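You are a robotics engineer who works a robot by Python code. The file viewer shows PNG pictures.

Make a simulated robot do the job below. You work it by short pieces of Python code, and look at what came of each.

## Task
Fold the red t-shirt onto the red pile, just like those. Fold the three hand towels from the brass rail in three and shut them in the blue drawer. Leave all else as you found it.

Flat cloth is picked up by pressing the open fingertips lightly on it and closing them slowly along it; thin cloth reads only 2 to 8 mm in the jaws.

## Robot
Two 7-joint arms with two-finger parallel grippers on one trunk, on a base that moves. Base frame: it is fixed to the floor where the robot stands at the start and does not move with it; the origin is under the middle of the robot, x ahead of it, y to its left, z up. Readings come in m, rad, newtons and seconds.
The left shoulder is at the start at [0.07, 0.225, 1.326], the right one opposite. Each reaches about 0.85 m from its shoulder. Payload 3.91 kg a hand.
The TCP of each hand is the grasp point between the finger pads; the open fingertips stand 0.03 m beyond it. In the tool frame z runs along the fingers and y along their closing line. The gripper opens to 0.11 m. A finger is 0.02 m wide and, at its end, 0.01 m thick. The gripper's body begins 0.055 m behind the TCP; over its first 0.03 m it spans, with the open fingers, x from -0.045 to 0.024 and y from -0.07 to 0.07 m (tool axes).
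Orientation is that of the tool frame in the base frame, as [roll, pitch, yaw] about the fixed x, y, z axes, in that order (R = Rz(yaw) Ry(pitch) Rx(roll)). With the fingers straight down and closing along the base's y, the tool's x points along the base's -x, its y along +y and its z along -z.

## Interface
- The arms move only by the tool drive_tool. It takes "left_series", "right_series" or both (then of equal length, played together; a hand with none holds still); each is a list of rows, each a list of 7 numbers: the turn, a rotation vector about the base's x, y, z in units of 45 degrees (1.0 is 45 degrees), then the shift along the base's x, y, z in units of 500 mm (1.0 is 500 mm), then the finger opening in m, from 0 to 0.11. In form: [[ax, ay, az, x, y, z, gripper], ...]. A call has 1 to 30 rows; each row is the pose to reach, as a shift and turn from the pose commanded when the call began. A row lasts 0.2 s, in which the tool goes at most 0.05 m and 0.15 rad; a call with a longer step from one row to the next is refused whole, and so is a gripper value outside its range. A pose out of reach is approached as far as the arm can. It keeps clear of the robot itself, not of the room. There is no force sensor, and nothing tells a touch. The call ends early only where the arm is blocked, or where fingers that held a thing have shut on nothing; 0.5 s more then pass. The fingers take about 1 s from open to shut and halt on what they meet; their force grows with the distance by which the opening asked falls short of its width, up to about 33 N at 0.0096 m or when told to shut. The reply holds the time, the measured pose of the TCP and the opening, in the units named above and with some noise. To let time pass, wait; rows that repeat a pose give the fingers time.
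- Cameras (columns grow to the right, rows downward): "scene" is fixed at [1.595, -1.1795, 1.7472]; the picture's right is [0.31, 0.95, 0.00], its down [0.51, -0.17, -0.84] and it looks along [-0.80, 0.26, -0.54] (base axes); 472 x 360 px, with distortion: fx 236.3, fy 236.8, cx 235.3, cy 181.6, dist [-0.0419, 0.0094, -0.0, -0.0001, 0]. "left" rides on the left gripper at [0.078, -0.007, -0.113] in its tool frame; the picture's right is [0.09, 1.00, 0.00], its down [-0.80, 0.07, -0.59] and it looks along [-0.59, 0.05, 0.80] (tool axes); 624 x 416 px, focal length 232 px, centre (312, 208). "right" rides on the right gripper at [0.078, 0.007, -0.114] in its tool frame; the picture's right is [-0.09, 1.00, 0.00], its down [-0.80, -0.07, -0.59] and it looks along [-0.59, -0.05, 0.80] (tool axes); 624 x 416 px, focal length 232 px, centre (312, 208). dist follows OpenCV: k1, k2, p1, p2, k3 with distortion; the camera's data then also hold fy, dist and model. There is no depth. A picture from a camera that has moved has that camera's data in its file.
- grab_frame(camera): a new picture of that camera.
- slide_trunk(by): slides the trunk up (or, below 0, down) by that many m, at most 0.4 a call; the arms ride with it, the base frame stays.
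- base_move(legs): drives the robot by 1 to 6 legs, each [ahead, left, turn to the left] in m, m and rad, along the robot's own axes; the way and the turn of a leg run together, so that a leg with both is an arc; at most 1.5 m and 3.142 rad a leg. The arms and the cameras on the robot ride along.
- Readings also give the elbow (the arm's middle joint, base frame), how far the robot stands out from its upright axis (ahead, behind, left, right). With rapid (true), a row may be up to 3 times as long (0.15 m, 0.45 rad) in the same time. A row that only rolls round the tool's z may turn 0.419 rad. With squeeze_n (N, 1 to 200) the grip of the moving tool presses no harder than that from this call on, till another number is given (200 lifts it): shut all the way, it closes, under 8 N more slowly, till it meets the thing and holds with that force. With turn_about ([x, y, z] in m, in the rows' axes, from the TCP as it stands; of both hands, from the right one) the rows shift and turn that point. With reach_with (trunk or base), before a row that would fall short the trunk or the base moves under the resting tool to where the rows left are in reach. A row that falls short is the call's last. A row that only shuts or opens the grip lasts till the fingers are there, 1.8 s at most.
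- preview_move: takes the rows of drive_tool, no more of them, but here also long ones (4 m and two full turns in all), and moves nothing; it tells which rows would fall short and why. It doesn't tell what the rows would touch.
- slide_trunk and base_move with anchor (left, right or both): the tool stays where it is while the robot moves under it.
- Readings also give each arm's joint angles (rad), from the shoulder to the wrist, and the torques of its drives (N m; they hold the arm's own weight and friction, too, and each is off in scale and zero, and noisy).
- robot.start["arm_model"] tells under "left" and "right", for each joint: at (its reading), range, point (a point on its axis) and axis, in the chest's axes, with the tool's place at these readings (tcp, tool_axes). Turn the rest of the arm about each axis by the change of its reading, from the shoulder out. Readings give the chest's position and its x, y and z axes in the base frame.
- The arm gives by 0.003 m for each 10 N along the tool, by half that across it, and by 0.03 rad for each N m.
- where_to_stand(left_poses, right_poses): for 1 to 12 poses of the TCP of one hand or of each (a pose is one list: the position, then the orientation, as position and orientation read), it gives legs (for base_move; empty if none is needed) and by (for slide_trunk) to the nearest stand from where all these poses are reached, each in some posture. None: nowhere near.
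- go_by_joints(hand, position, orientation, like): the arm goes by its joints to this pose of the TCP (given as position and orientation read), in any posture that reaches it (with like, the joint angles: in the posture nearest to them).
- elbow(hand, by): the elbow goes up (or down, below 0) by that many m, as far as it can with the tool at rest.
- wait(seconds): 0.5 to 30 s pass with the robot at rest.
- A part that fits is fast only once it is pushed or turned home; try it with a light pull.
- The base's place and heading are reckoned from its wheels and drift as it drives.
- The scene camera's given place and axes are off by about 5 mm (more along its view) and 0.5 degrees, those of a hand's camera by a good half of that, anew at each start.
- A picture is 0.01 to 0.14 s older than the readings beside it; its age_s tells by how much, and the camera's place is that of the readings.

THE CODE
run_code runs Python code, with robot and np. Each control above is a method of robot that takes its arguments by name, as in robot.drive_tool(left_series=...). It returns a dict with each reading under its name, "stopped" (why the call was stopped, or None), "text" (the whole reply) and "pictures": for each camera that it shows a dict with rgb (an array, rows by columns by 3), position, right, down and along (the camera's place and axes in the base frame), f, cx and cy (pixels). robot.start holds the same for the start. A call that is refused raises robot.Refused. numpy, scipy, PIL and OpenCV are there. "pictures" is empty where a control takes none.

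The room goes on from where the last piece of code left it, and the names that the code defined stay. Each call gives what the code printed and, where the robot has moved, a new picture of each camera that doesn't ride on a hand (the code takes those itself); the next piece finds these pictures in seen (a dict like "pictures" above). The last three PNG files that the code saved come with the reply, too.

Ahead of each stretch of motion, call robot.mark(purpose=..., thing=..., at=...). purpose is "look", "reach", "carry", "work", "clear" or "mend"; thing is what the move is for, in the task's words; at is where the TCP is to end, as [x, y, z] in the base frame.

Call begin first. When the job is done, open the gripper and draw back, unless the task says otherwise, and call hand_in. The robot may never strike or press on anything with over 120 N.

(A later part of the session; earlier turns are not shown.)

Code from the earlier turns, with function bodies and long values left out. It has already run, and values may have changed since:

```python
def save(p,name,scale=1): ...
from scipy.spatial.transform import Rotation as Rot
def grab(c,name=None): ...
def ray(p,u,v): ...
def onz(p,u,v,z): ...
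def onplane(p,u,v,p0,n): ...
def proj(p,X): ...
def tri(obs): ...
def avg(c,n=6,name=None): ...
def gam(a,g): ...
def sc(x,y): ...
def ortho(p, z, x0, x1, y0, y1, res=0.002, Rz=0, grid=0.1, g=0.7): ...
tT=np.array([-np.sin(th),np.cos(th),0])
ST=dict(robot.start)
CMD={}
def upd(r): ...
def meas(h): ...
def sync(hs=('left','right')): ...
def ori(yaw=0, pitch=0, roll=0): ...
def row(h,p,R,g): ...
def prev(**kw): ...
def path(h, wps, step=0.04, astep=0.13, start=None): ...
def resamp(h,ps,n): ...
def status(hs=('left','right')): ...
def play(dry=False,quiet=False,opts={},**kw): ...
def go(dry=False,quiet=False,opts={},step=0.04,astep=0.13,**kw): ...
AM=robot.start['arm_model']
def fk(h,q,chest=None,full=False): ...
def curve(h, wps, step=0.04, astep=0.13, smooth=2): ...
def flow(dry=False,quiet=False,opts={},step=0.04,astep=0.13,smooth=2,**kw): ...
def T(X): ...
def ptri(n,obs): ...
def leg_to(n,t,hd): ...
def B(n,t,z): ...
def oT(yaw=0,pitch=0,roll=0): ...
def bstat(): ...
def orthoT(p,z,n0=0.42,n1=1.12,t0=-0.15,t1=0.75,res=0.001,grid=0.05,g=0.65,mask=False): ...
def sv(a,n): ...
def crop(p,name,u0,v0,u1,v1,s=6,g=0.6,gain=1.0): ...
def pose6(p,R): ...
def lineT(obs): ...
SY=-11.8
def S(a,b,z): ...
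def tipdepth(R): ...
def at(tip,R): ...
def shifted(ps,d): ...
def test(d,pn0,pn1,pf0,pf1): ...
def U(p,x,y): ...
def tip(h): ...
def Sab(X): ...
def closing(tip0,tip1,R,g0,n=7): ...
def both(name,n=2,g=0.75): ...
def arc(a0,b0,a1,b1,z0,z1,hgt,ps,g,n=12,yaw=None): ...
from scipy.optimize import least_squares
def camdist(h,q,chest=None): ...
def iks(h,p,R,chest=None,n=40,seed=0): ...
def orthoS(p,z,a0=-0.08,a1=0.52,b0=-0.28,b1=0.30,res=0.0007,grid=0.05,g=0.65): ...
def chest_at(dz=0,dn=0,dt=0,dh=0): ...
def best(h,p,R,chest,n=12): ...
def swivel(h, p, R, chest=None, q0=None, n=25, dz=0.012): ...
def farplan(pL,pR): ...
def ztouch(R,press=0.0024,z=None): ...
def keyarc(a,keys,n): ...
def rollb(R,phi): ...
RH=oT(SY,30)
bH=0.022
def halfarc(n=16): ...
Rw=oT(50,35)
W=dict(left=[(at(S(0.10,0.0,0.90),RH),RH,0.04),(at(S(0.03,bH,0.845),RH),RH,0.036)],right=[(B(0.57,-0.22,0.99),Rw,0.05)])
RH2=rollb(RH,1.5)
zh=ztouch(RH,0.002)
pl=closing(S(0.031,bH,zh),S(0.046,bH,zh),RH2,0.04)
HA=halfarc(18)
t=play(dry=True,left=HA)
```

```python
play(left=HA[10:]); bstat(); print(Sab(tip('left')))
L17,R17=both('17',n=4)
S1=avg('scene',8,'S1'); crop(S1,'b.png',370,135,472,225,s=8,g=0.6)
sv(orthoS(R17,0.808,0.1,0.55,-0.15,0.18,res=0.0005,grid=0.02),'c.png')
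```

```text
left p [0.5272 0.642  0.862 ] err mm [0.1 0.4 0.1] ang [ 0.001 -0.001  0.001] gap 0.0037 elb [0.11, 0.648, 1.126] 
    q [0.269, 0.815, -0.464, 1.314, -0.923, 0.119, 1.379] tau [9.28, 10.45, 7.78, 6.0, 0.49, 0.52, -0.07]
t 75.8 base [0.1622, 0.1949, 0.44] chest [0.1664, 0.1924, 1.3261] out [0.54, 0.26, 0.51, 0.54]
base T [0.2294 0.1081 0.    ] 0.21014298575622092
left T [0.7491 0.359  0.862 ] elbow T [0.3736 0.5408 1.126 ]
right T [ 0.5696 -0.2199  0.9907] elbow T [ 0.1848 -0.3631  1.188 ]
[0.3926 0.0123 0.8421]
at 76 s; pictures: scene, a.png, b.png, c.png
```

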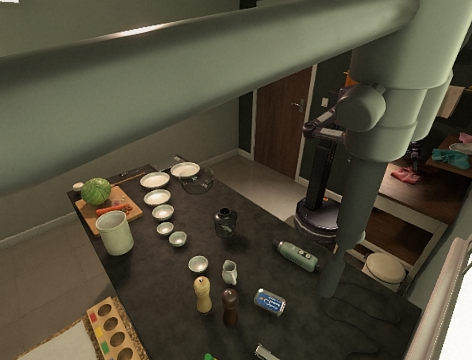

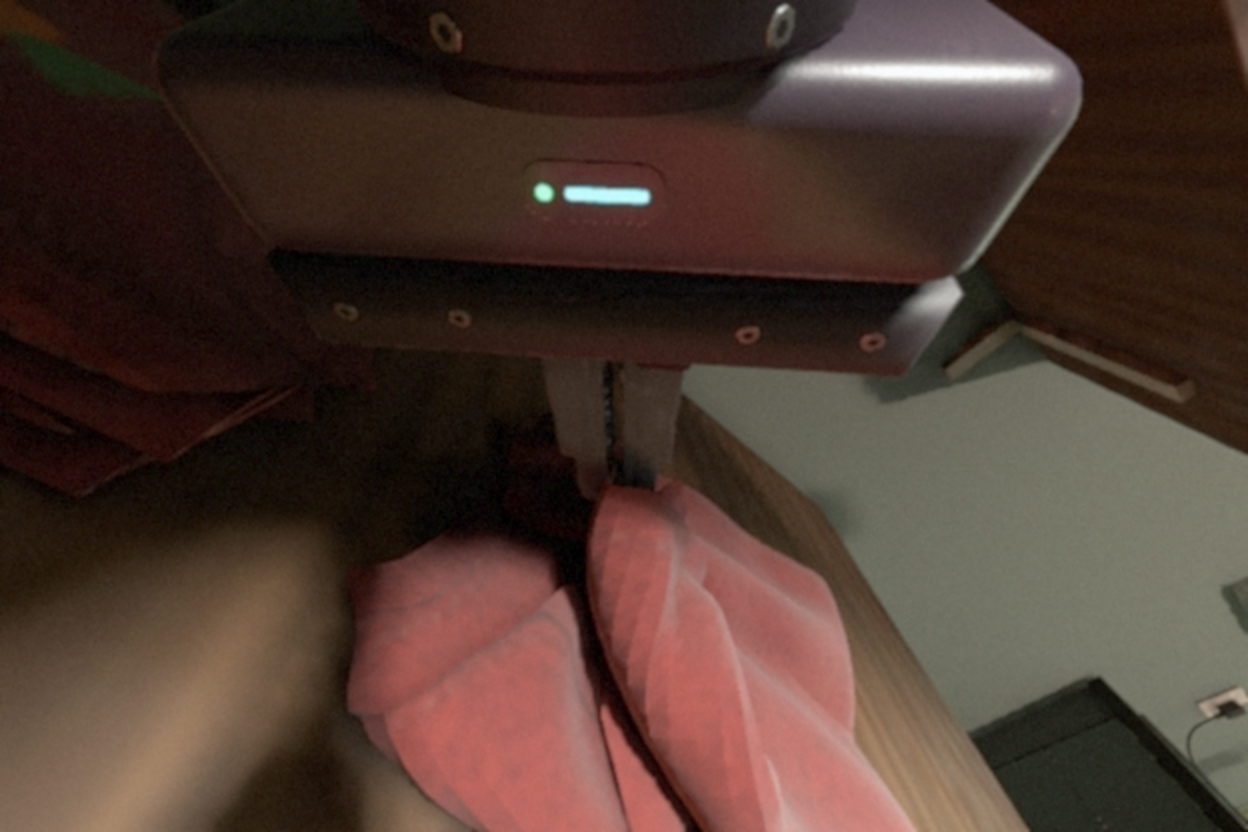

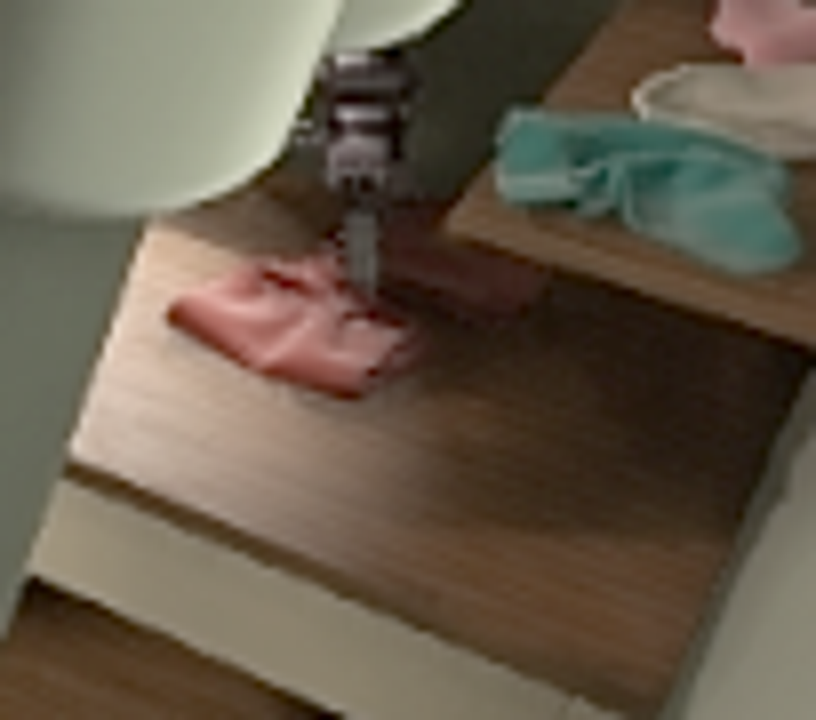

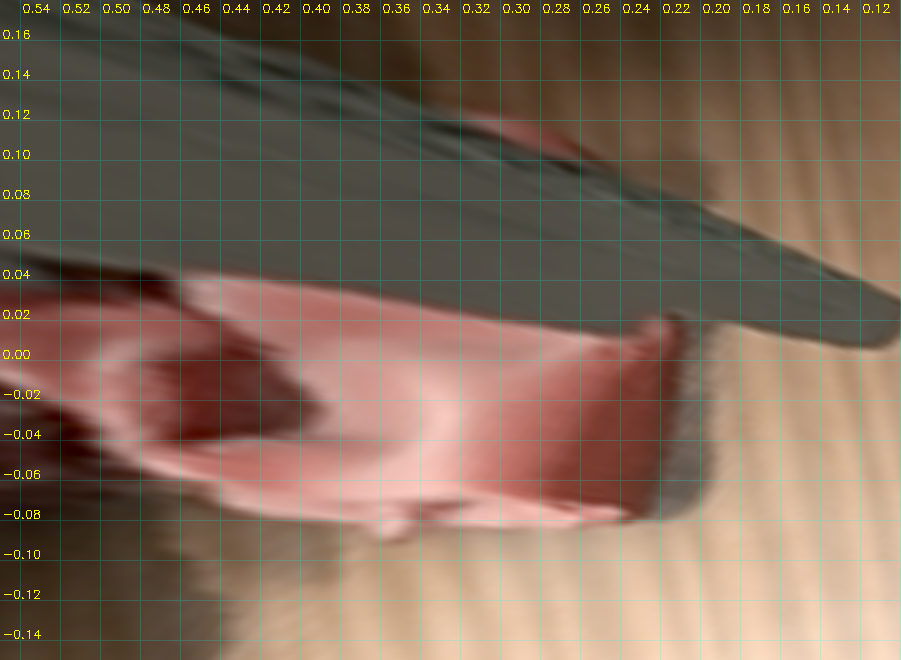

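```python
Re=CMD['left'][1]; Rv=oT(SY,30)
robot.mark(purpose="clear",thing="red t-shirt",at=list(at(S(0.28,-0.05,0.95),Rv)))
go(left=[(at(S(0.402,0.012,0.842),Re),Re,0.022,0.004),(at(S(0.445,0.012,0.85),rollb(RH,-30)),rollb(RH,-30),0.024,0.012)],quiet=True)
W=dict(left=[(at(S(0.44,-0.01,0.92),rollb(RH,-15)),rollb(RH,-15),0.04),(at(S(0.29,-0.05,0.95),Rv),Rv,0.05)])
t=flow(dry=True,**W)
if 'fall short' not in t:
    flow(**W); bstat()
    L18,R18=both('18',n=4)
    sv(orthoS(L18,0.815,0.1,0.55,-0.15,0.18,res=0.0005,grid=0.02),'c.png')
```

```text
7 rows: every row is in reach
left p [0.4938 0.5121 0.9762] err mm [0.  0.2 0.2] ang [ 0.001 -0.003 -0.002] gap 0.0507 elb [0.129, 0.653, 1.129] 
    q [0.367, 0.808, -0.646, 2.157, -1.283, -0.983, 1.991] tau [7.61, 4.84, 7.24, 5.66, 1.0, -0.14, -0.11]
t 79.9 base [0.1622, 0.1949, 0.44] chest [0.1661, 0.1917, 1.3246] out [0.46, 0.26, 0.51, 0.54]
base T [0.2294 0.1081 0.    ] 0.21014298575622092
left T [0.664  0.2554 0.9762] elbow T [0.3929 0.5373 1.129 ]
right T [ 0.5693 -0.2203  0.9906] elbow T [ 0.1848 -0.3631  1.187 ]
at 81 s; pictures: scene, a.png, b.png, c.png
```

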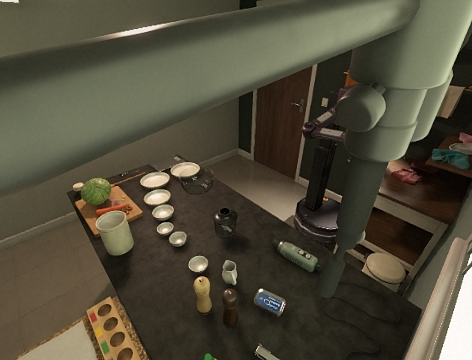

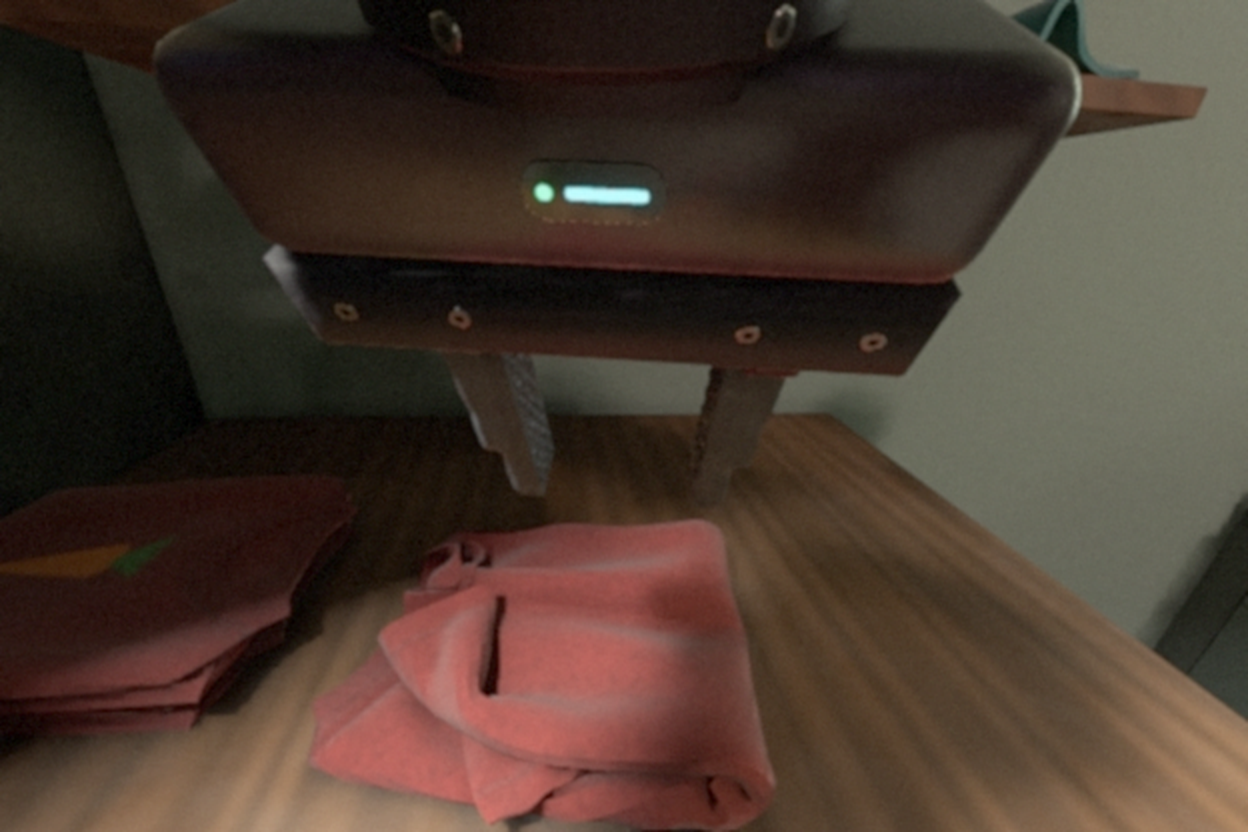

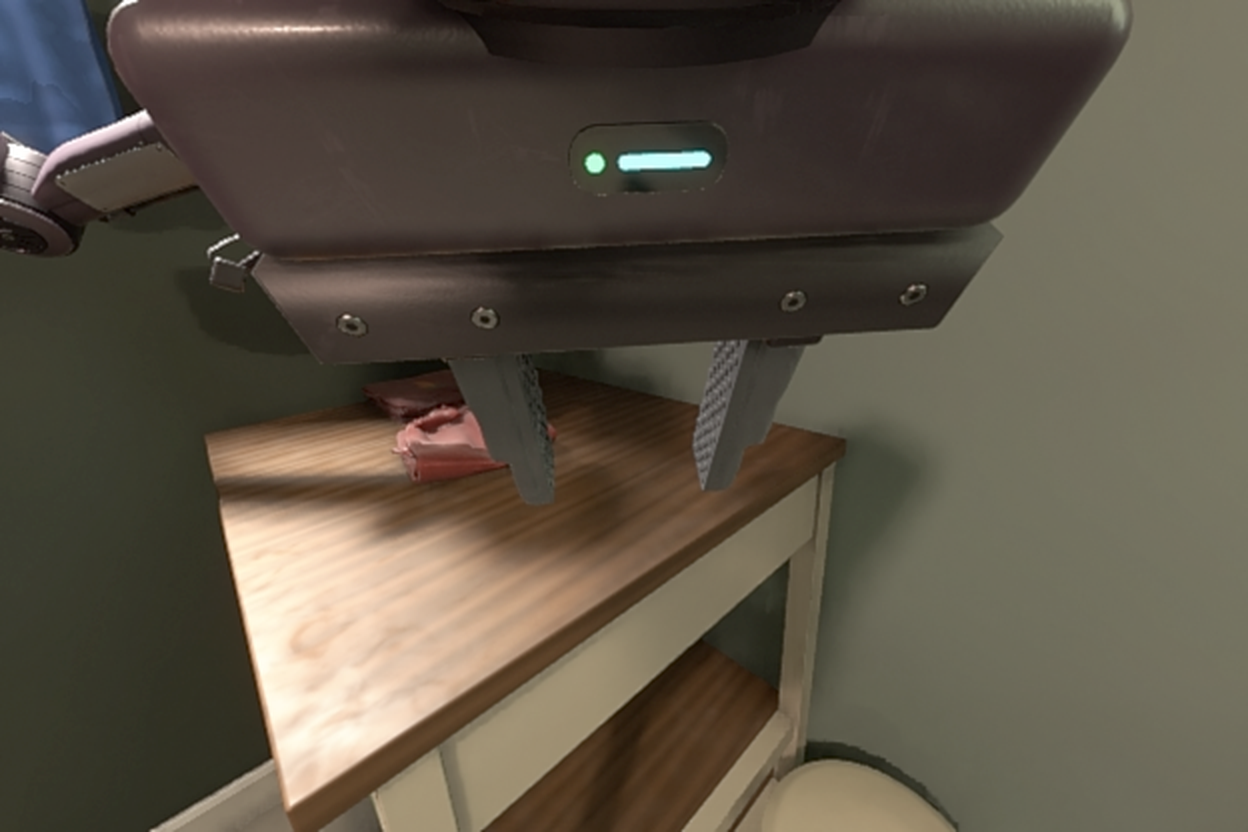

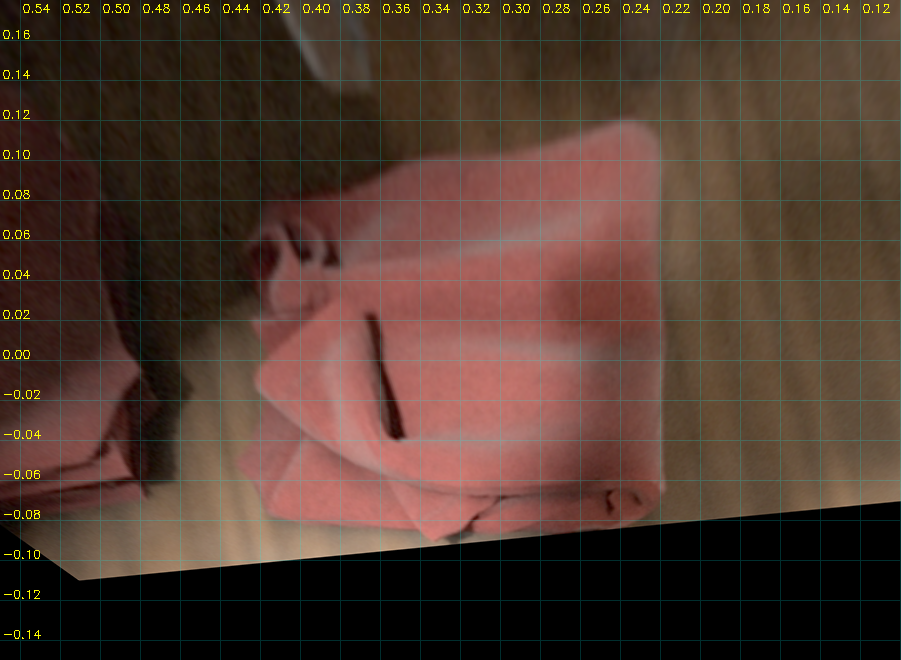

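```python
bF=0.012; RF=rollb(RH,2.5)
Rw=oT(62,58)
W=dict(left=[(at(S(0.235,-0.005,0.89),RF),RF,0.046),(at(S(0.231,bF,0.85),RF),RF,0.046)],right=[(B(0.59,-0.16,1.03),Rw,0.11)])
t=flow(dry=True,**W)
if 'fall short' not in t:
    robot.mark(purpose="reach",thing="red t-shirt",at=list(at(S(0.231,bF,0.806),RF)))
    flow(**W); bstat()
    L19,R19=both('19',n=4)
    sv(orthoS(L19,0.815,0.1,0.45,-0.10,0.15,res=0.0005,grid=0.02),'c.png')
```

```text
4 rows: every row is in reach
left p [0.5683 0.4673 0.8763] err mm [ 0.5 -0.1  0.3] ang [0.004 0.004 0.002] gap 0.0477 elb [0.187, 0.624, 1.107] 
    q [0.51, 0.611, -1.061, 1.763, -0.642, -1.063, 1.541] tau [8.95, 1.27, 7.36, 7.28, 0.99, -0.06, -0.11]
right p [0.6036 0.1033 1.03  ] err mm [ 1.3 -1.   0. ] ang [ 0.004 -0.002  0.002] gap 0.1098 elb [0.323, -0.236, 1.163] 
    q [-0.656, 0.836, 0.572, 2.129, -1.147, 0.274, 0.545] tau [2.52, 5.2, 9.68, 5.22, 0.81, 1.07, -0.03]
t 82.2 base [0.1622, 0.1949, 0.44] chest [0.1678, 0.1914, 1.3257] out [0.51, 0.26, 0.46, 0.53]
base T [0.2294 0.1081 0.    ] 0.21014298575622092
left T [0.7125 0.1833 0.8763] elbow T [0.4332 0.4865 1.107 ]
right T [ 0.5907 -0.1615  1.03  ] elbow T [ 0.193  -0.3504  1.163 ]
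at 82 s; pictures: scene, a.png, b.png, c.png
```

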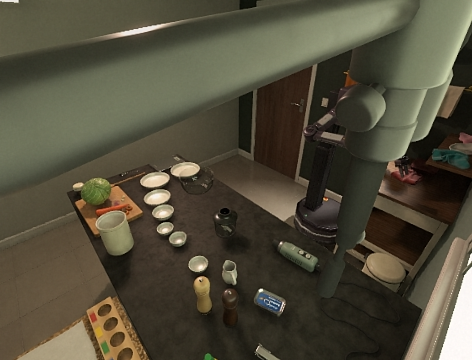

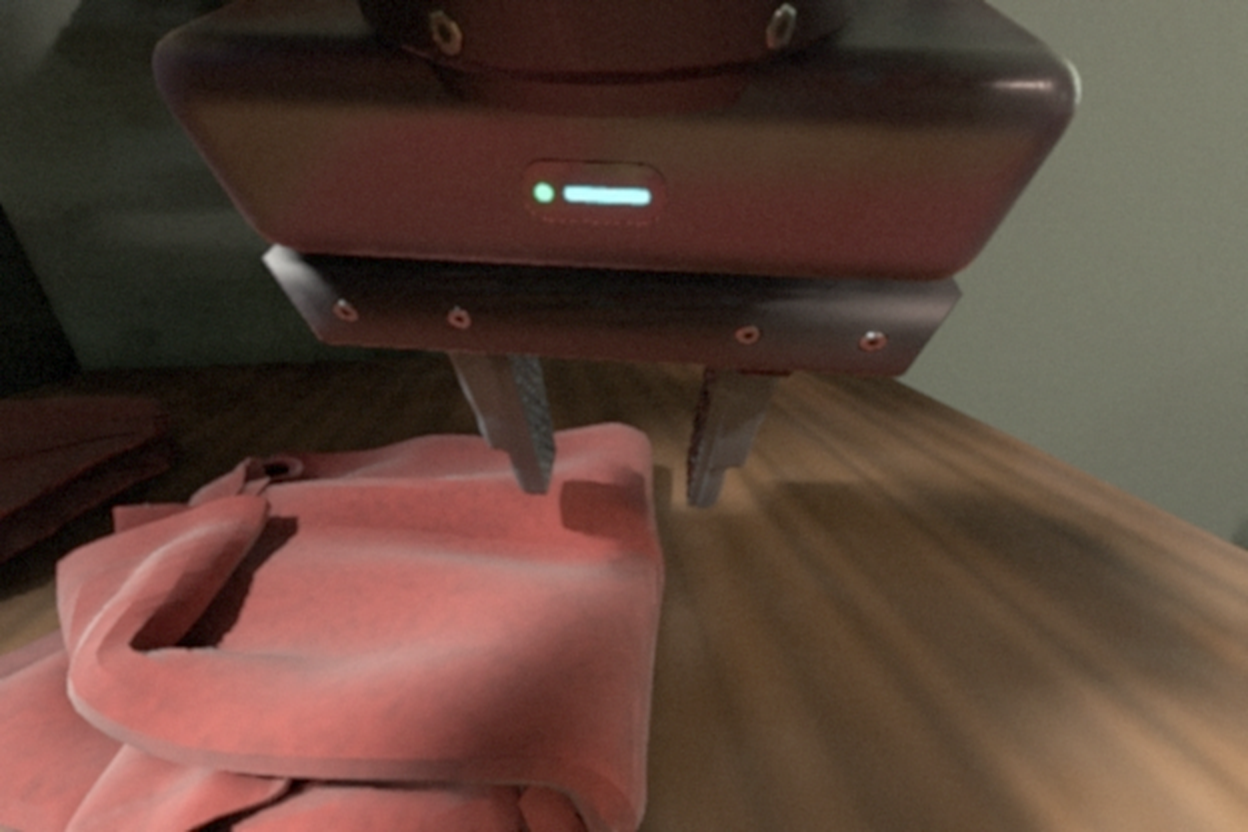

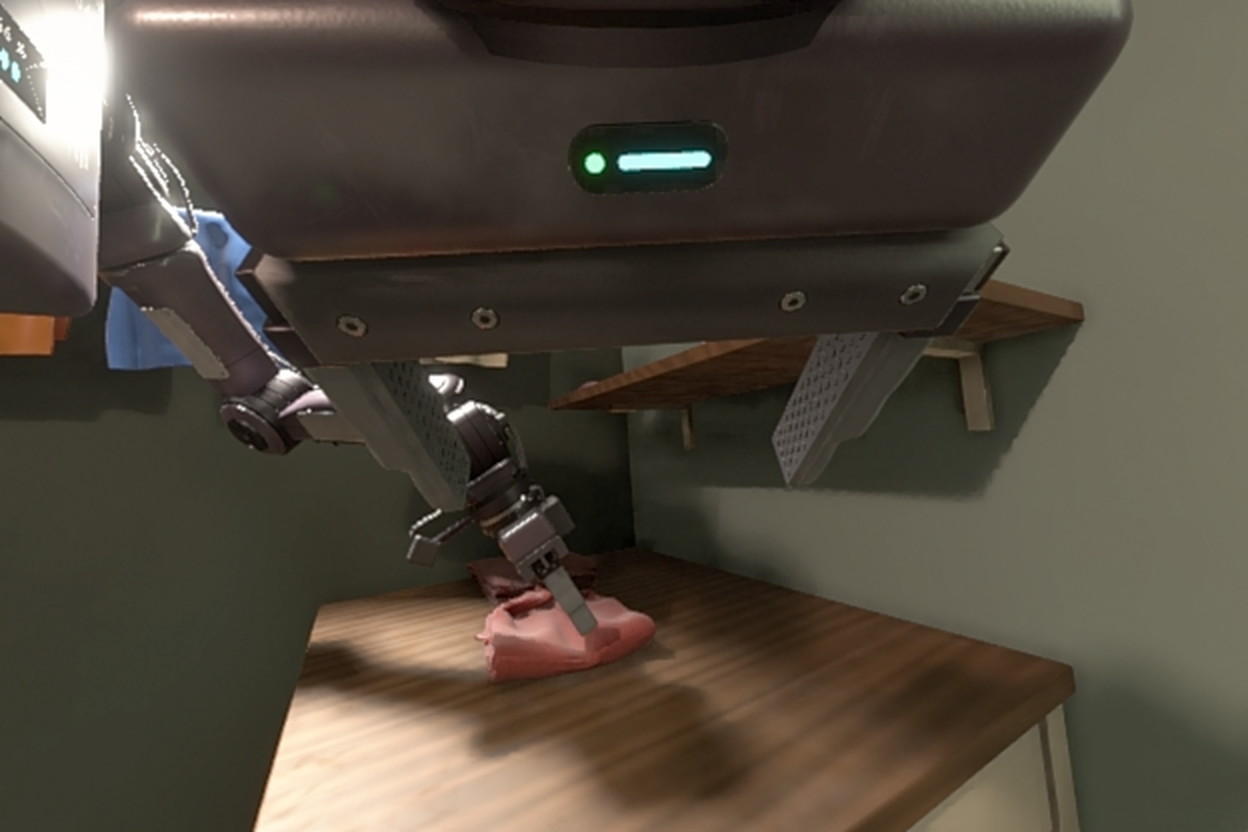

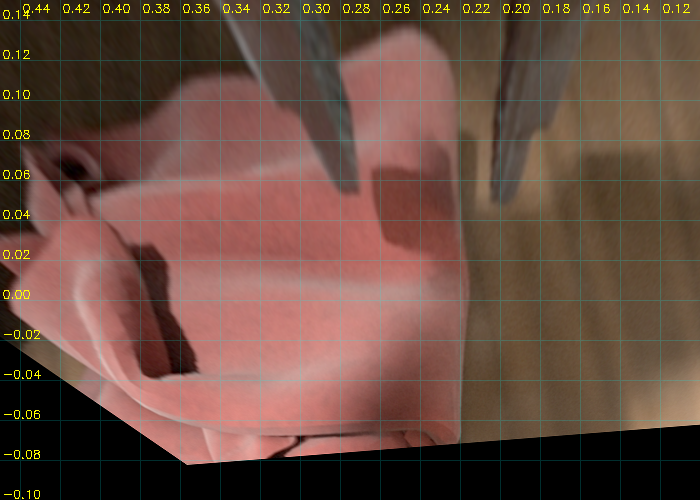

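```python
zh=ztouch(RH,0.001)
go(left=[(at(S(0.2335,bF,zh+0.012),RF),RF,0.046,0.015),(at(S(0.2335,bF,zh),RF),RF,0.046,0.006)])
robot.mark(purpose="work",thing="red t-shirt",at=list(at(S(0.243,bF,zh),RF)))
pl=closing(S(0.2335,bF,zh),S(0.243,bF,zh),RF,0.046)
play(left=pl+[pl[-1]])
L20,R20=both('20',n=4)
```

```text
left p [0.5674 0.4695 0.8336] err mm [ 0.1 -0.4  2. ] ang [0.005 0.    0.002] gap 0.0478 elb [0.191, 0.623, 1.108] 
    q [0.531, 0.607, -1.196, 1.656, -0.431, -0.983, 1.438] tau [8.85, 0.97, 5.85, 6.06, 0.78, 0.12, -0.1]
t 83.6 base [0.1622, 0.1949, 0.44] chest [0.1663, 0.1911, 1.3258] out [0.51, 0.26, 0.46, 0.53]
left p [0.5657 0.4783 0.8341] err mm [ 0.6 -0.8  2.5] ang [-0.004 -0.003 -0.002] gap 0.0058 elb [0.185, 0.628, 1.111] 
    q [0.525, 0.632, -1.182, 1.663, -0.436, -0.955, 1.436] tau [7.09, 2.89, 5.62, 4.89, 0.32, -0.37, -0.07]
t 85.7 base [0.1622, 0.1948, 0.44] chest [0.1663, 0.1907, 1.3257] out [0.51, 0.26, 0.46, 0.53]
at 86 s; pictures: scene, a.png, b.png
```

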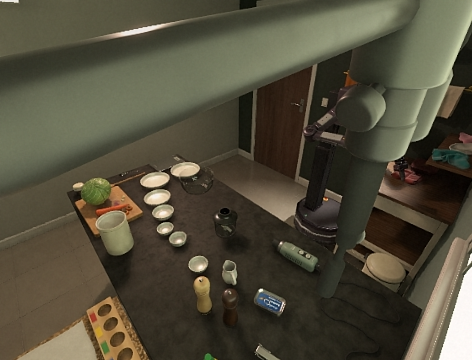

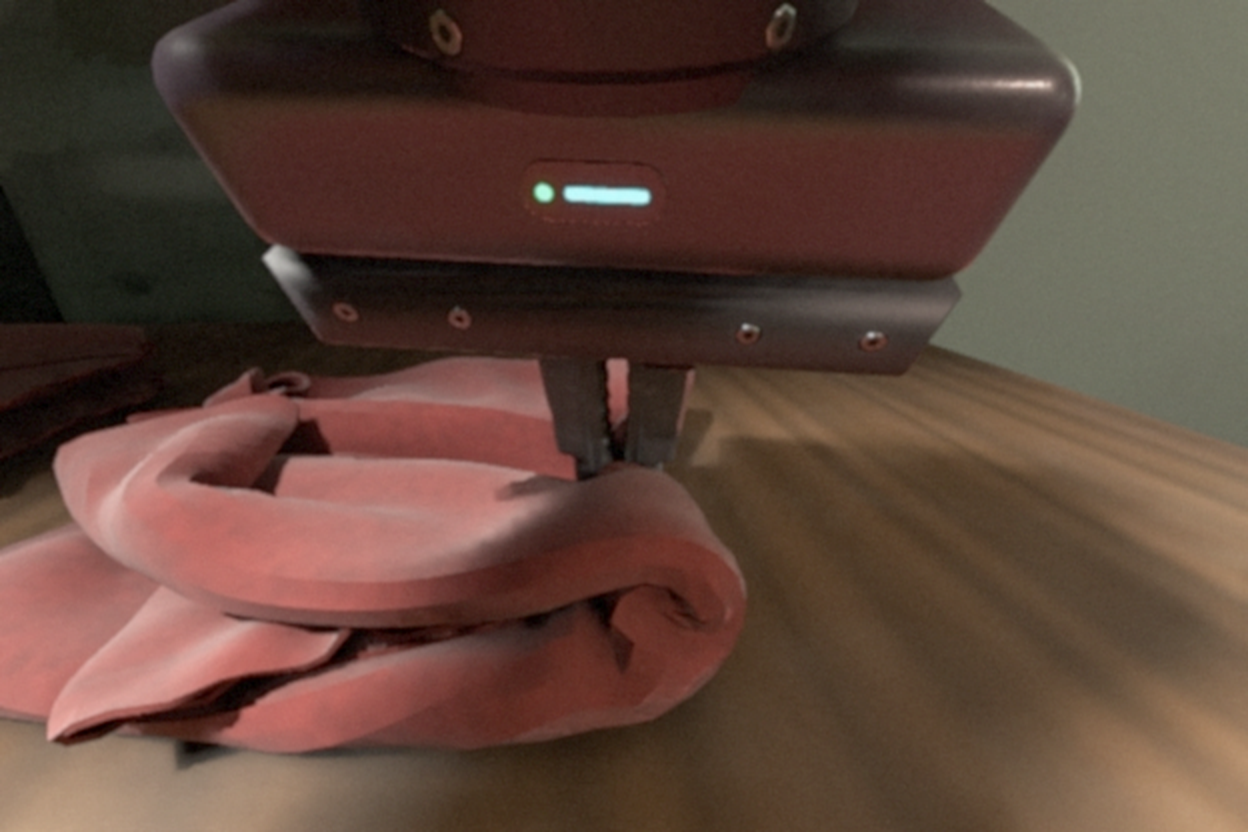

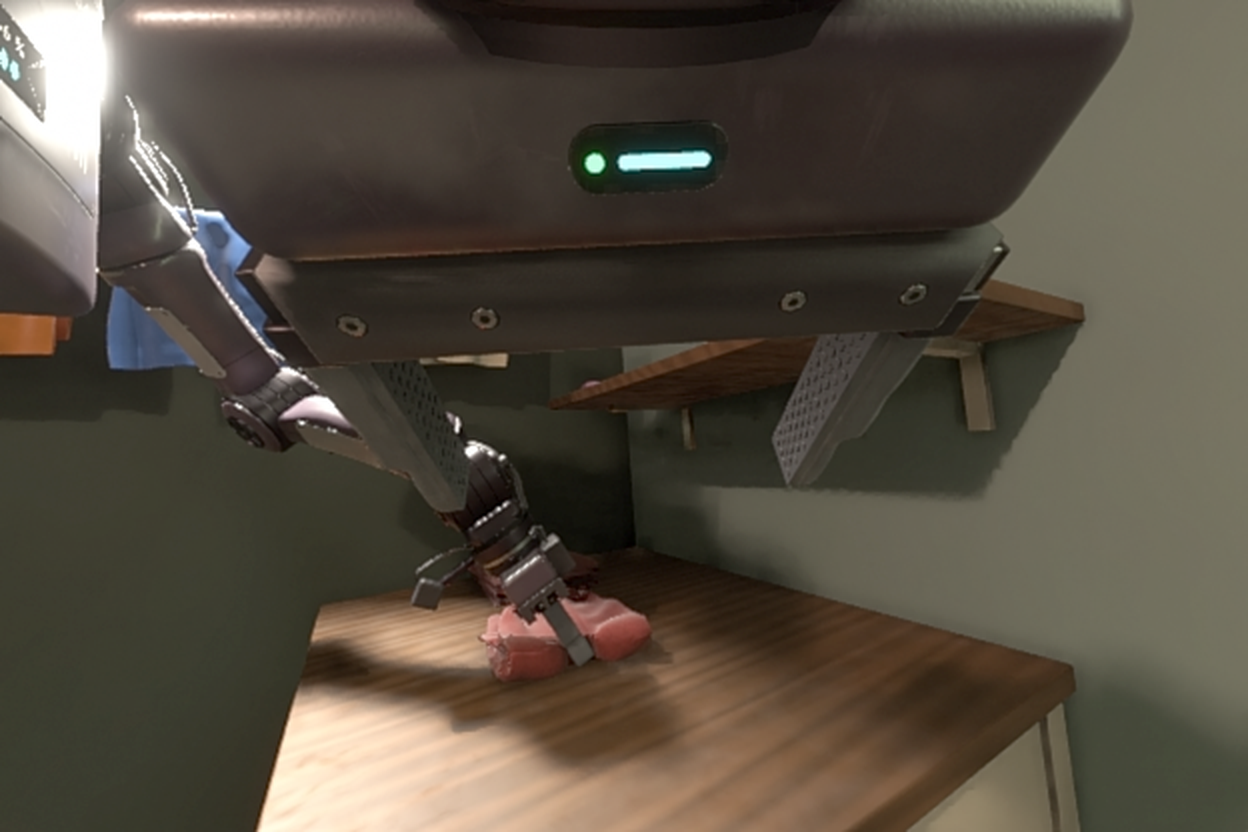

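```python
ptri('beige low right',[U(R20,507,366),sc(738,391)])
for tt in (0.62,0.65):
    print(tt,[T(onplane(*U(R20,x,y),tT*tt,tT)).round(3) for x,y in [(108,368),(52,354),(68,340),(200,211),(507,366)]],T(onplane(*U(R18,125,157),tT*tt,tT)).round(3) if 1 else 0, T(onplane(*U(R17,125,157),tT*tt,tT)).round(3))
def Bt(n,t,z,R): return (at(B(n,t,z),R),R,0.0)
RP=oT(0,32)
lift=[(at(S(0.255,bF,0.87),RH),RH,0.0),(at(S(0.31,bF,0.955),RH),RH,0.0),(at(S(0.40,bF,1.01),RH),RH,0.0),Bt(0.78,0.385,1.045,oT(-5,32))]
lay=[Bt(0.802,0.435,1.04,RP),Bt(0.802,0.46,1.0,RP),Bt(0.802,0.54,0.94,RP),Bt(0.802,0.595,0.86,RP)]
flow(dry=True,left=lift+lay,step=0.03)
for dz in (0,0.1):
  ch=chest_at(dz); q=np.array(ST['left_joint angles'])
  for p,R,g in lift+lay:
    lo,hi=np.array(AM['left']['range']).T; q0=q.copy()
    s=least_squares(lambda x:np.r_[fk('left',x,ch)[0]-p,0.2*Rot.from_matrix(fk('left',x,ch)[1]@R.as_matrix().T).as_rotvec(),0.003*(x-q0)],np.clip(q,lo+1e-3,hi-1e-3),bounds=(lo,hi)); q=s.x
    print(dz,q.round(2),T(fk('left',q,ch,True)[2][3]).round(2),round(camdist('left',q,ch),3),np.linalg.norm(s.fun[:6]).round(4))
```

```text
beige low right [0.4565 0.8975 1.2121] T [0.793  0.6205 1.2121] [array([1.1, 0.9]), array([0.5, 0.6])]
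0.62 [array([0.238, 0.62 , 1.189]), array([0.186, 0.62 , 1.206]), array([0.2  , 0.62 , 1.226]), array([0.335, 0.62 , 1.434]), array([0.797, 0.62 , 1.208])] [0.496 0.62  1.197] [0.496 0.62  1.196]
0.65 [array([0.229, 0.65 , 1.194]), array([0.175, 0.65 , 1.212]), array([0.19 , 0.65 , 1.232]), array([0.328, 0.65 , 1.448]), array([0.806, 0.65 , 1.215])] [0.497 0.65  1.202] [0.496 0.65  1.201]
22 rows: every row is in reach
0 [ 0.51  0.69 -0.99  1.81 -0.76 -0.97  1.62] [0.43 0.5  1.12] 0.11 0.0001
0 [ 0.63  0.82 -0.82  1.94 -1.19 -0.84  1.93] [0.44 0.53 1.16] 0.109 0.0001
0 [ 0.67  1.03 -0.67  1.96 -1.27 -0.59  1.89] [0.42 0.58 1.21] 0.108 0.0
0 [ 0.72  1.07 -0.62  1.93 -1.33 -0.57  1.98] [0.41 0.58 1.22] 0.108 0.0
0 [ 0.71  1.1  -0.6   1.81 -1.27 -0.55  1.91] [0.41 0.59 1.23] 0.108 0.0
0 [ 0.61  1.15 -0.63  1.76 -1.08 -0.51  1.78] [0.39 0.6  1.23] 0.11 0.0
0 [ 0.49  1.22 -0.67  1.56 -0.83 -0.34  1.54] [0.37 0.6  1.23] 0.11 0.0
0 [ 0.46  1.12 -0.74  1.26 -0.65 -0.2   1.32] [0.38 0.59 1.21] 0.11 0.0
0.1 [ 0.51  0.63 -1.23  1.55 -0.34 -0.81  1.38] [0.43 0.49 1.21] 0.11 0.0
0.1 [ 0.55  0.83 -1.05  1.78 -0.68 -0.81  1.59] [0.42 0.54 1.25] 0.11 0.0001
0.1 [ 0.6   1.04 -0.93  1.83 -0.84 -0.61  1.66] [0.4  0.58 1.3 ] 0.11 0.0
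0.1 [ 0.64  1.1  -0.87  1.84 -0.9  -0.6   1.77] [0.4  0.59 1.31] 0.11 0.0
0.1 [ 0.64  1.12 -0.85  1.72 -0.87 -0.55  1.74] [0.4  0.59 1.32] 0.11 0.0
0.1 [ 0.59  1.12 -0.89  1.62 -0.73 -0.49  1.63] [0.39 0.59 1.31] 0.11 0.0
0.1 [ 0.54  1.11 -0.94  1.35 -0.56 -0.28  1.43] [0.39 0.59 1.31] 0.11 0.0
0.1 [ 0.56  0.93 -1.01  0.91 -0.44 -0.06  1.25] [0.41 0.56 1.27] 0.11 0.0001
at 86 s; pictures: scene
```

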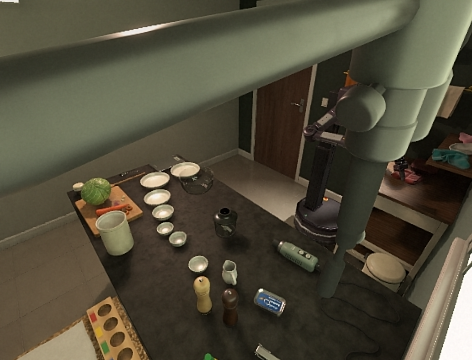

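```python
def follow(h,poses,q=None,ch=None,w=0.003,every=1):
    q=np.array(ST[h+'_joint angles'] if q is None else q,float); lo,hi=np.array(AM[h]['range']).T
    for i,(p,R,g) in enumerate(poses):
        q0=q.copy(); Rm=R.as_matrix()
        def f(x):
            P,M=fk(h,x,ch); return np.r_[P-p,0.2*Rot.from_matrix(M@Rm.T).as_rotvec(),w*(x-q0)]
        s=least_squares(f,np.clip(q,lo+1e-3,hi-1e-3),bounds=(lo,hi)); q=s.x
        if i%every==0 or i==len(poses)-1: print('  ',T(p).round(2),q.round(2),'elb',T(fk(h,q,ch,True)[2][3]).round(2),'cam',round(camdist(h,q,ch),3),'e',np.linalg.norm(s.fun[:6]).round(4))
    return q
sw=swivel('left',CMD['left'][0],CMD['left'][1],q0=[0.2,0,-0.5,1.6,0,-1.2,0.6])
for q2,e,q,el,cd in sw[:8]: print('  %.1f %.4f'%(q2,e),q.round(2),el.round(2),round(cd,3))
R40=oT(SY,36);RP=oT(0,38)
lift=[(at(S(0.255,bF,0.87),RH),RH,0.0),(at(S(0.31,bF,0.955),oT(SY,33)),oT(SY,33),0.0),(at(S(0.40,bF,1.01),R40),R40,0.0),Bt(0.78,0.385,1.045,oT(-5,38))]
lay=[Bt(0.802,0.435,1.04,RP),Bt(0.802,0.46,1.0,RP),Bt(0.802,0.54,0.94,oT(0,34)),Bt(0.802,0.595,0.86,oT(0,30))]
for k in (2,3,4):
    print(k); follow('left',lift+lay,sw[k][2])
```

```text
-0.1 0.0000 [-0.14 -0.1  -0.31  1.65  0.37 -0.98 -0.32] [0.28 0.29 1.03] 0.108
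  0.0 0.0000 [-0.12 -0.   -0.38  1.66  0.3  -1.01 -0.15] [0.28 0.32 1.03] 0.108
  0.1 0.0000 [-0.09  0.1  -0.44  1.66  0.22 -1.03  0.03] [0.29 0.35 1.03] 0.108
  0.2 0.0000 [-0.04  0.2  -0.51  1.66  0.12 -1.04  0.23] [0.3  0.38 1.03] 0.108
  0.3 0.0000 [ 0.02  0.3  -0.59  1.67  0.01 -1.05  0.45] [0.32 0.4  1.04] 0.109
  0.4 0.0000 [ 0.1   0.4  -0.69  1.66 -0.12 -1.04  0.69] [0.34 0.43 1.05] 0.109
  0.5 0.0000 [ 0.22  0.5  -0.83  1.66 -0.25 -1.02  0.96] [0.37 0.46 1.07] 0.11
  0.6 0.0000 [ 0.43  0.6  -1.07  1.65 -0.39 -0.97  1.3 ] [0.42 0.48 1.1 ] 0.11
2
   [0.72 0.21 0.9 ] [-0.12  0.06 -0.33  1.85  0.14 -1.2  -0.  ] elb [0.28 0.34 1.03] cam 0.103 e 0.0
   [0.73 0.26 0.98] [-0.12 -0.07 -0.09  2.05  0.02 -1.37 -0.16] elb [0.28 0.3  1.03] cam 0.094 e 0.0001
   [0.74 0.35 1.03] [ 0.06 -0.33  0.31  2.1  -0.09 -1.52 -0.52] elb [0.34 0.23 1.04] cam 0.092 e 0.0001
   [0.76 0.39 1.07] [ 0.16 -0.25  0.33  2.09 -0.03 -1.56 -0.44] elb [0.36 0.26 1.04] cam 0.087 e 0.0
   [0.78 0.43 1.06] [ 0.25 -0.2   0.43  1.98 -0.02 -1.52 -0.45] elb [0.39 0.28 1.04] cam 0.089 e 0.0
   [0.78 0.46 1.02] [ 0.27 -0.25  0.56  1.9  -0.07 -1.43 -0.54] elb [0.39 0.26 1.05] cam 0.097 e 0.0
   [0.79 0.54 0.96] [ 0.4  -0.16  0.81  1.64 -0.17 -1.38 -0.65] elb [0.43 0.29 1.06] cam 0.102 e 0.0
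   [0.79 0.6  0.89] [ 0.44 -0.01  0.89  1.3  -0.19 -1.24 -0.71] elb [0.44 0.34 1.06] cam 0.108 e 0.0
3
   [0.72 0.21 0.9 ] [-0.09  0.13 -0.35  1.85 -0.   -1.2   0.19] elb [0.29 0.36 1.03] cam 0.103 e 0.0
   [0.73 0.26 0.98] [-0.11 -0.05 -0.06  2.05 -0.16 -1.37  0.01] elb [0.29 0.31 1.03] cam 0.094 e 0.0001
   [0.74 0.35 1.03] [ 0.08 -0.35  0.36  2.1  -0.27 -1.52 -0.38] elb [0.34 0.23 1.04] cam 0.092 e 0.0001
   [0.76 0.39 1.07] [ 0.17 -0.28  0.39  2.09 -0.21 -1.56 -0.32] elb [0.37 0.25 1.04] cam 0.087 e 0.0
   [0.78 0.43 1.06] [ 0.26 -0.21  0.47  1.97 -0.19 -1.52 -0.32] elb [0.39 0.27 1.05] cam 0.089 e 0.0
   [0.78 0.46 1.02] [ 0.27 -0.24  0.59  1.89 -0.24 -1.43 -0.39] elb [0.39 0.27 1.05] cam 0.096 e 0.0
   [0.79 0.54 0.96] [ 0.38 -0.14  0.82  1.63 -0.32 -1.38 -0.51] elb [0.42 0.3  1.05] cam 0.102 e 0.0
   [0.79 0.6  0.89] [ 0.41  0.03  0.87  1.29 -0.31 -1.22 -0.57] elb [0.43 0.35 1.06] cam 0.107 e 0.0
4
   [0.72 0.21 0.9 ] [-0.06  0.21 -0.38  1.85 -0.17 -1.2   0.41] elb [0.3  0.38 1.03] cam 0.104 e 0.0001
   [0.73 0.26 0.98] [-0.1  -0.02 -0.03  2.05 -0.37 -1.37  0.2 ] elb [0.29 0.32 1.03] cam 0.094 e 0.0001
   [0.74 0.35 1.03] [ 0.1  -0.37  0.43  2.09 -0.48 -1.53 -0.23] elb [0.35 0.23 1.05] cam 0.092 e 0.0001
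   [0.76 0.39 1.07] [ 0.2  -0.3   0.45  2.08 -0.43 -1.56 -0.17] elb [0.37 0.25 1.05] cam 0.088 e 0.0
   [0.78 0.43 1.06] [ 0.28 -0.21  0.52  1.97 -0.39 -1.53 -0.16] elb [0.4  0.27 1.05] cam 0.089 e 0.0
   [0.78 0.46 1.02] [ 0.27 -0.22  0.62  1.88 -0.43 -1.43 -0.22] elb [0.39 0.27 1.05] cam 0.096 e 0.0
   [0.79 0.54 0.96] [ 0.37 -0.1   0.82  1.62 -0.49 -1.37 -0.33] elb [0.42 0.31 1.05] cam 0.101 e 0.0
   [0.79 0.6  0.89] [ 0.38  0.08  0.83  1.27 -0.44 -1.2  -0.4 ] elb [0.42 0.36 1.05] cam 0.107 e 0.0
at 86 s; pictures: none, as the robot has not moved
```

```python
robot.mark(purpose="carry",thing="red t-shirt",at=list(lay[-1][0]))
r=robot.elbow(hand='left',by=-0.07); upd(r); bstat()
t=flow(dry=True,left=lift+lay,step=0.03)
if 'fall short' not in t:
    flow(left=lift,step=0.028); bstat()
    L21,R21=both('21',n=4)
    crop(dict(rgb=np.rot90(R21['rgb'],2)),'c.png',200,160,360,340,s=6,g=0.6)
```

```text
base T [0.2294 0.1081 0.    ] 0.21014298575622092
left T [0.7148 0.194  0.8341] elbow T [0.339  0.4311 1.045 ]
right T [ 0.5887 -0.1614  1.0301] elbow T [ 0.193  -0.3504  1.162 ]
22 rows: every row is in reach
left p [0.5267 0.6723 1.069 ] err mm [-0.2  0.   0.4] ang [ 0.  0. -0.] gap 0.0056 elb [0.1, 0.699, 1.207] 
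    q [0.503, 1.094, -0.45, 2.028, -1.185, -0.644, 1.888] tau [9.71, 8.46, 9.21, 3.49, 1.43, -0.33, -0.11]
t 91.3 base [0.1622, 0.1949, 0.44] chest [0.1664, 0.1923, 1.3256] out [0.56, 0.26, 0.57, 0.53]
base T [0.2294 0.1081 0.    ] 0.21014298575622092
left T [0.7615 0.3867 1.069 ] elbow T [0.386  0.5912 1.207 ]
right T [ 0.5894 -0.1602  1.0303] elbow T [ 0.1921 -0.35    1.162 ]
at 94 s; pictures: scene, a.png, b.png, c.png
```

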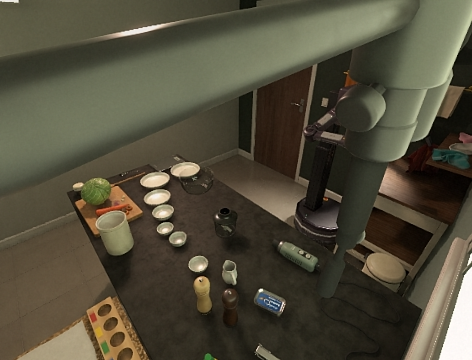

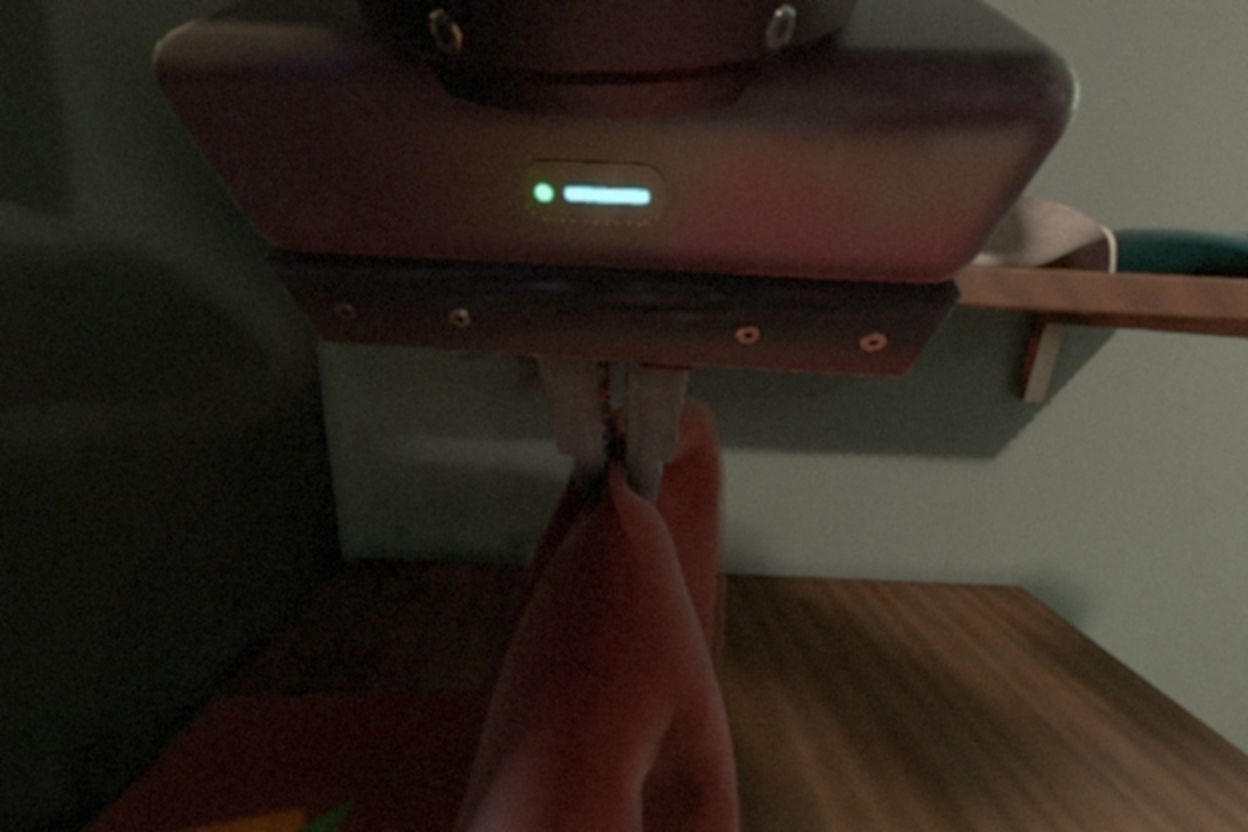

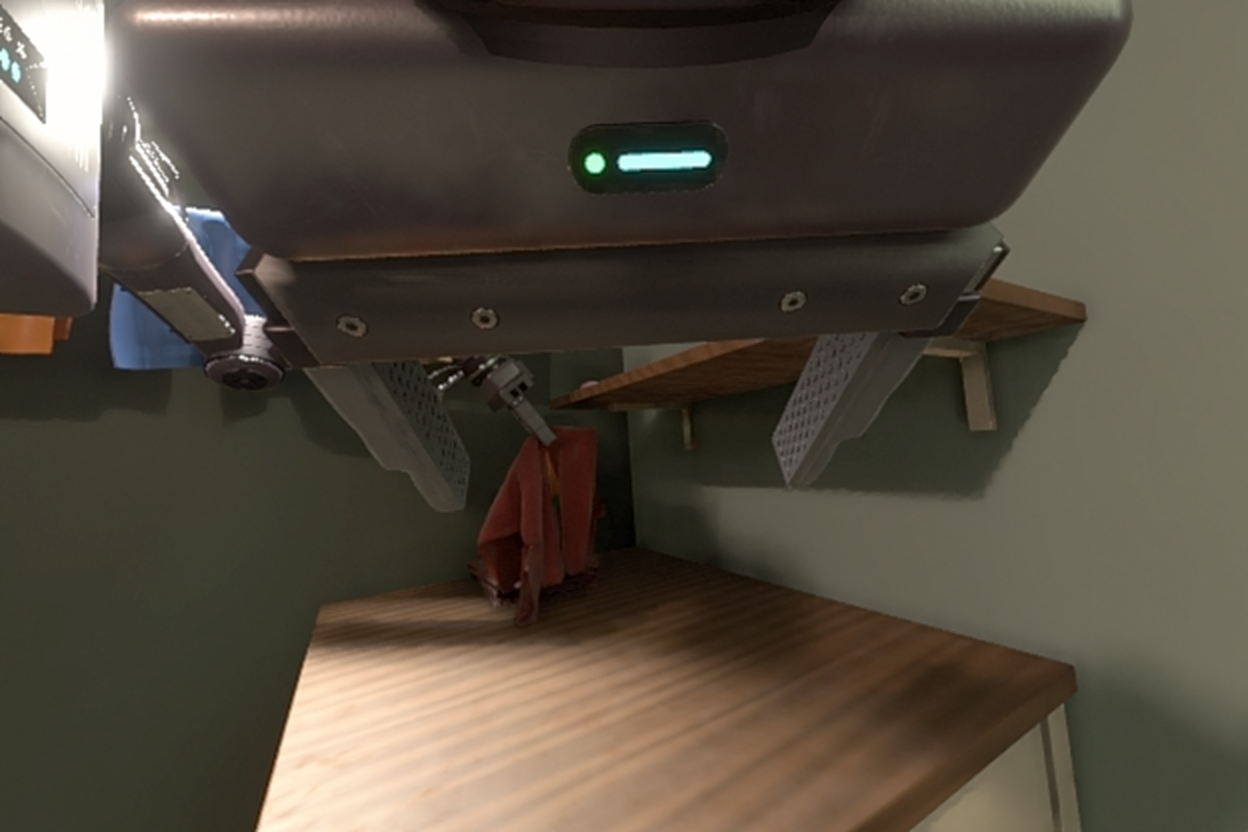

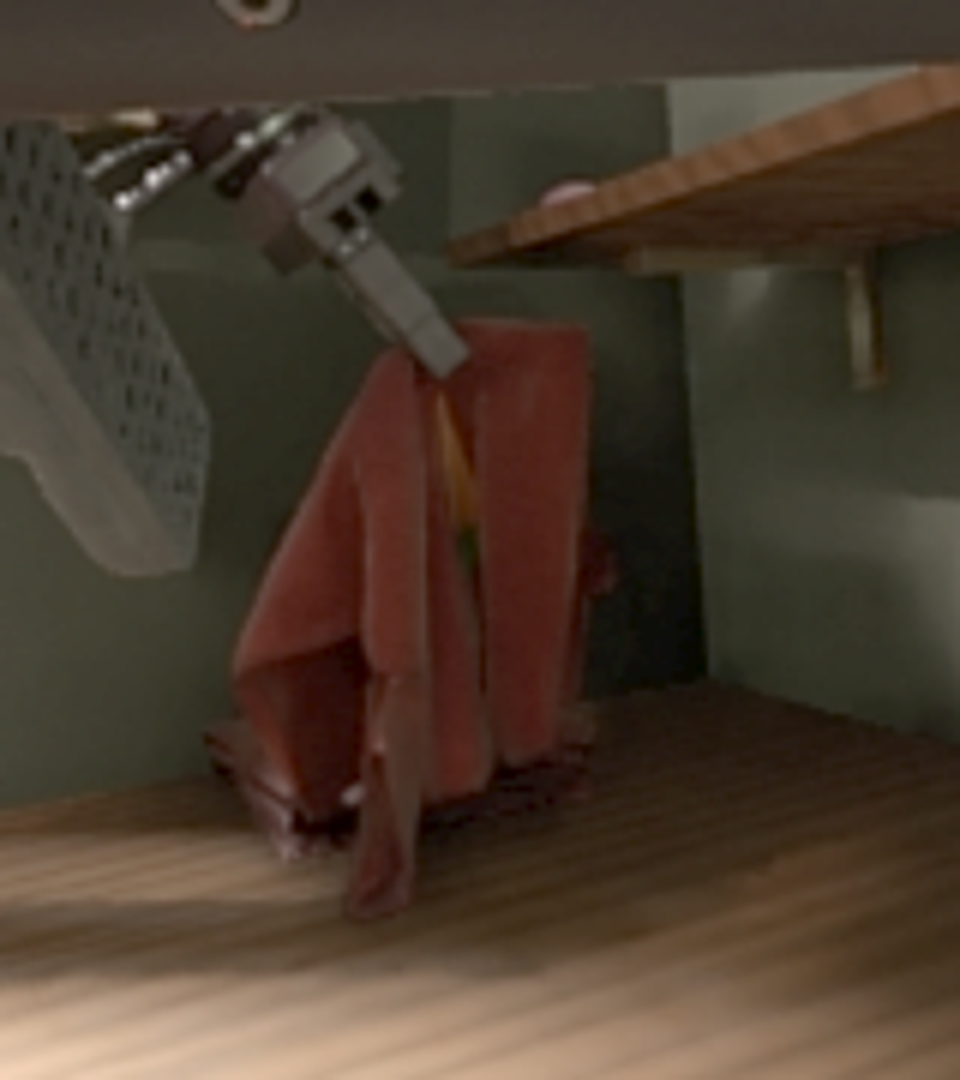

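```python
back=[Bt(0.805,0.365,1.02,oT(-15,38)),Bt(0.795,0.30,0.955,oT(-22,35)),Bt(0.765,0.225,0.885,oT(-23,32)),Bt(0.735,0.155,0.828,oT(-23,30))]
t=flow(dry=True,left=back,step=0.025)
if 'fall short' not in t:
    robot.mark(purpose="mend",thing="red t-shirt",at=list(back[-1][0]))
    flow(left=back,step=0.025); bstat()
    L22,R22=both('22',n=4)
    crop(dict(rgb=np.rot90(R22['rgb'],2)),'c.png',180,240,380,380,s=6,g=0.7)
```

```text
14 rows: every row is in reach
left p [0.5855 0.4502 0.8543] err mm [-0.1 -0.4  0.3] ang [-0.001 -0.007 -0.001] gap 0.0054 elb [0.183, 0.608, 1.092] 
    q [0.443, 0.56, -0.997, 1.669, -0.552, -0.894, 1.229] tau [9.38, 0.57, 7.29, 8.12, 0.81, 0.23, -0.09]
t 97.6 base [0.1622, 0.1949, 0.44] chest [0.1667, 0.1914, 1.3251] out [0.52, 0.26, 0.45, 0.53]
base T [0.2294 0.1081 0.    ] 0.21014298575622092
left T [0.7209 0.1606 0.8543] elbow T [0.4228 0.4737 1.092 ]
right T [ 0.5893 -0.1608  1.0301] elbow T [ 0.1921 -0.35    1.162 ]
at 98 s; pictures: scene, a.png, b.png, c.png
```

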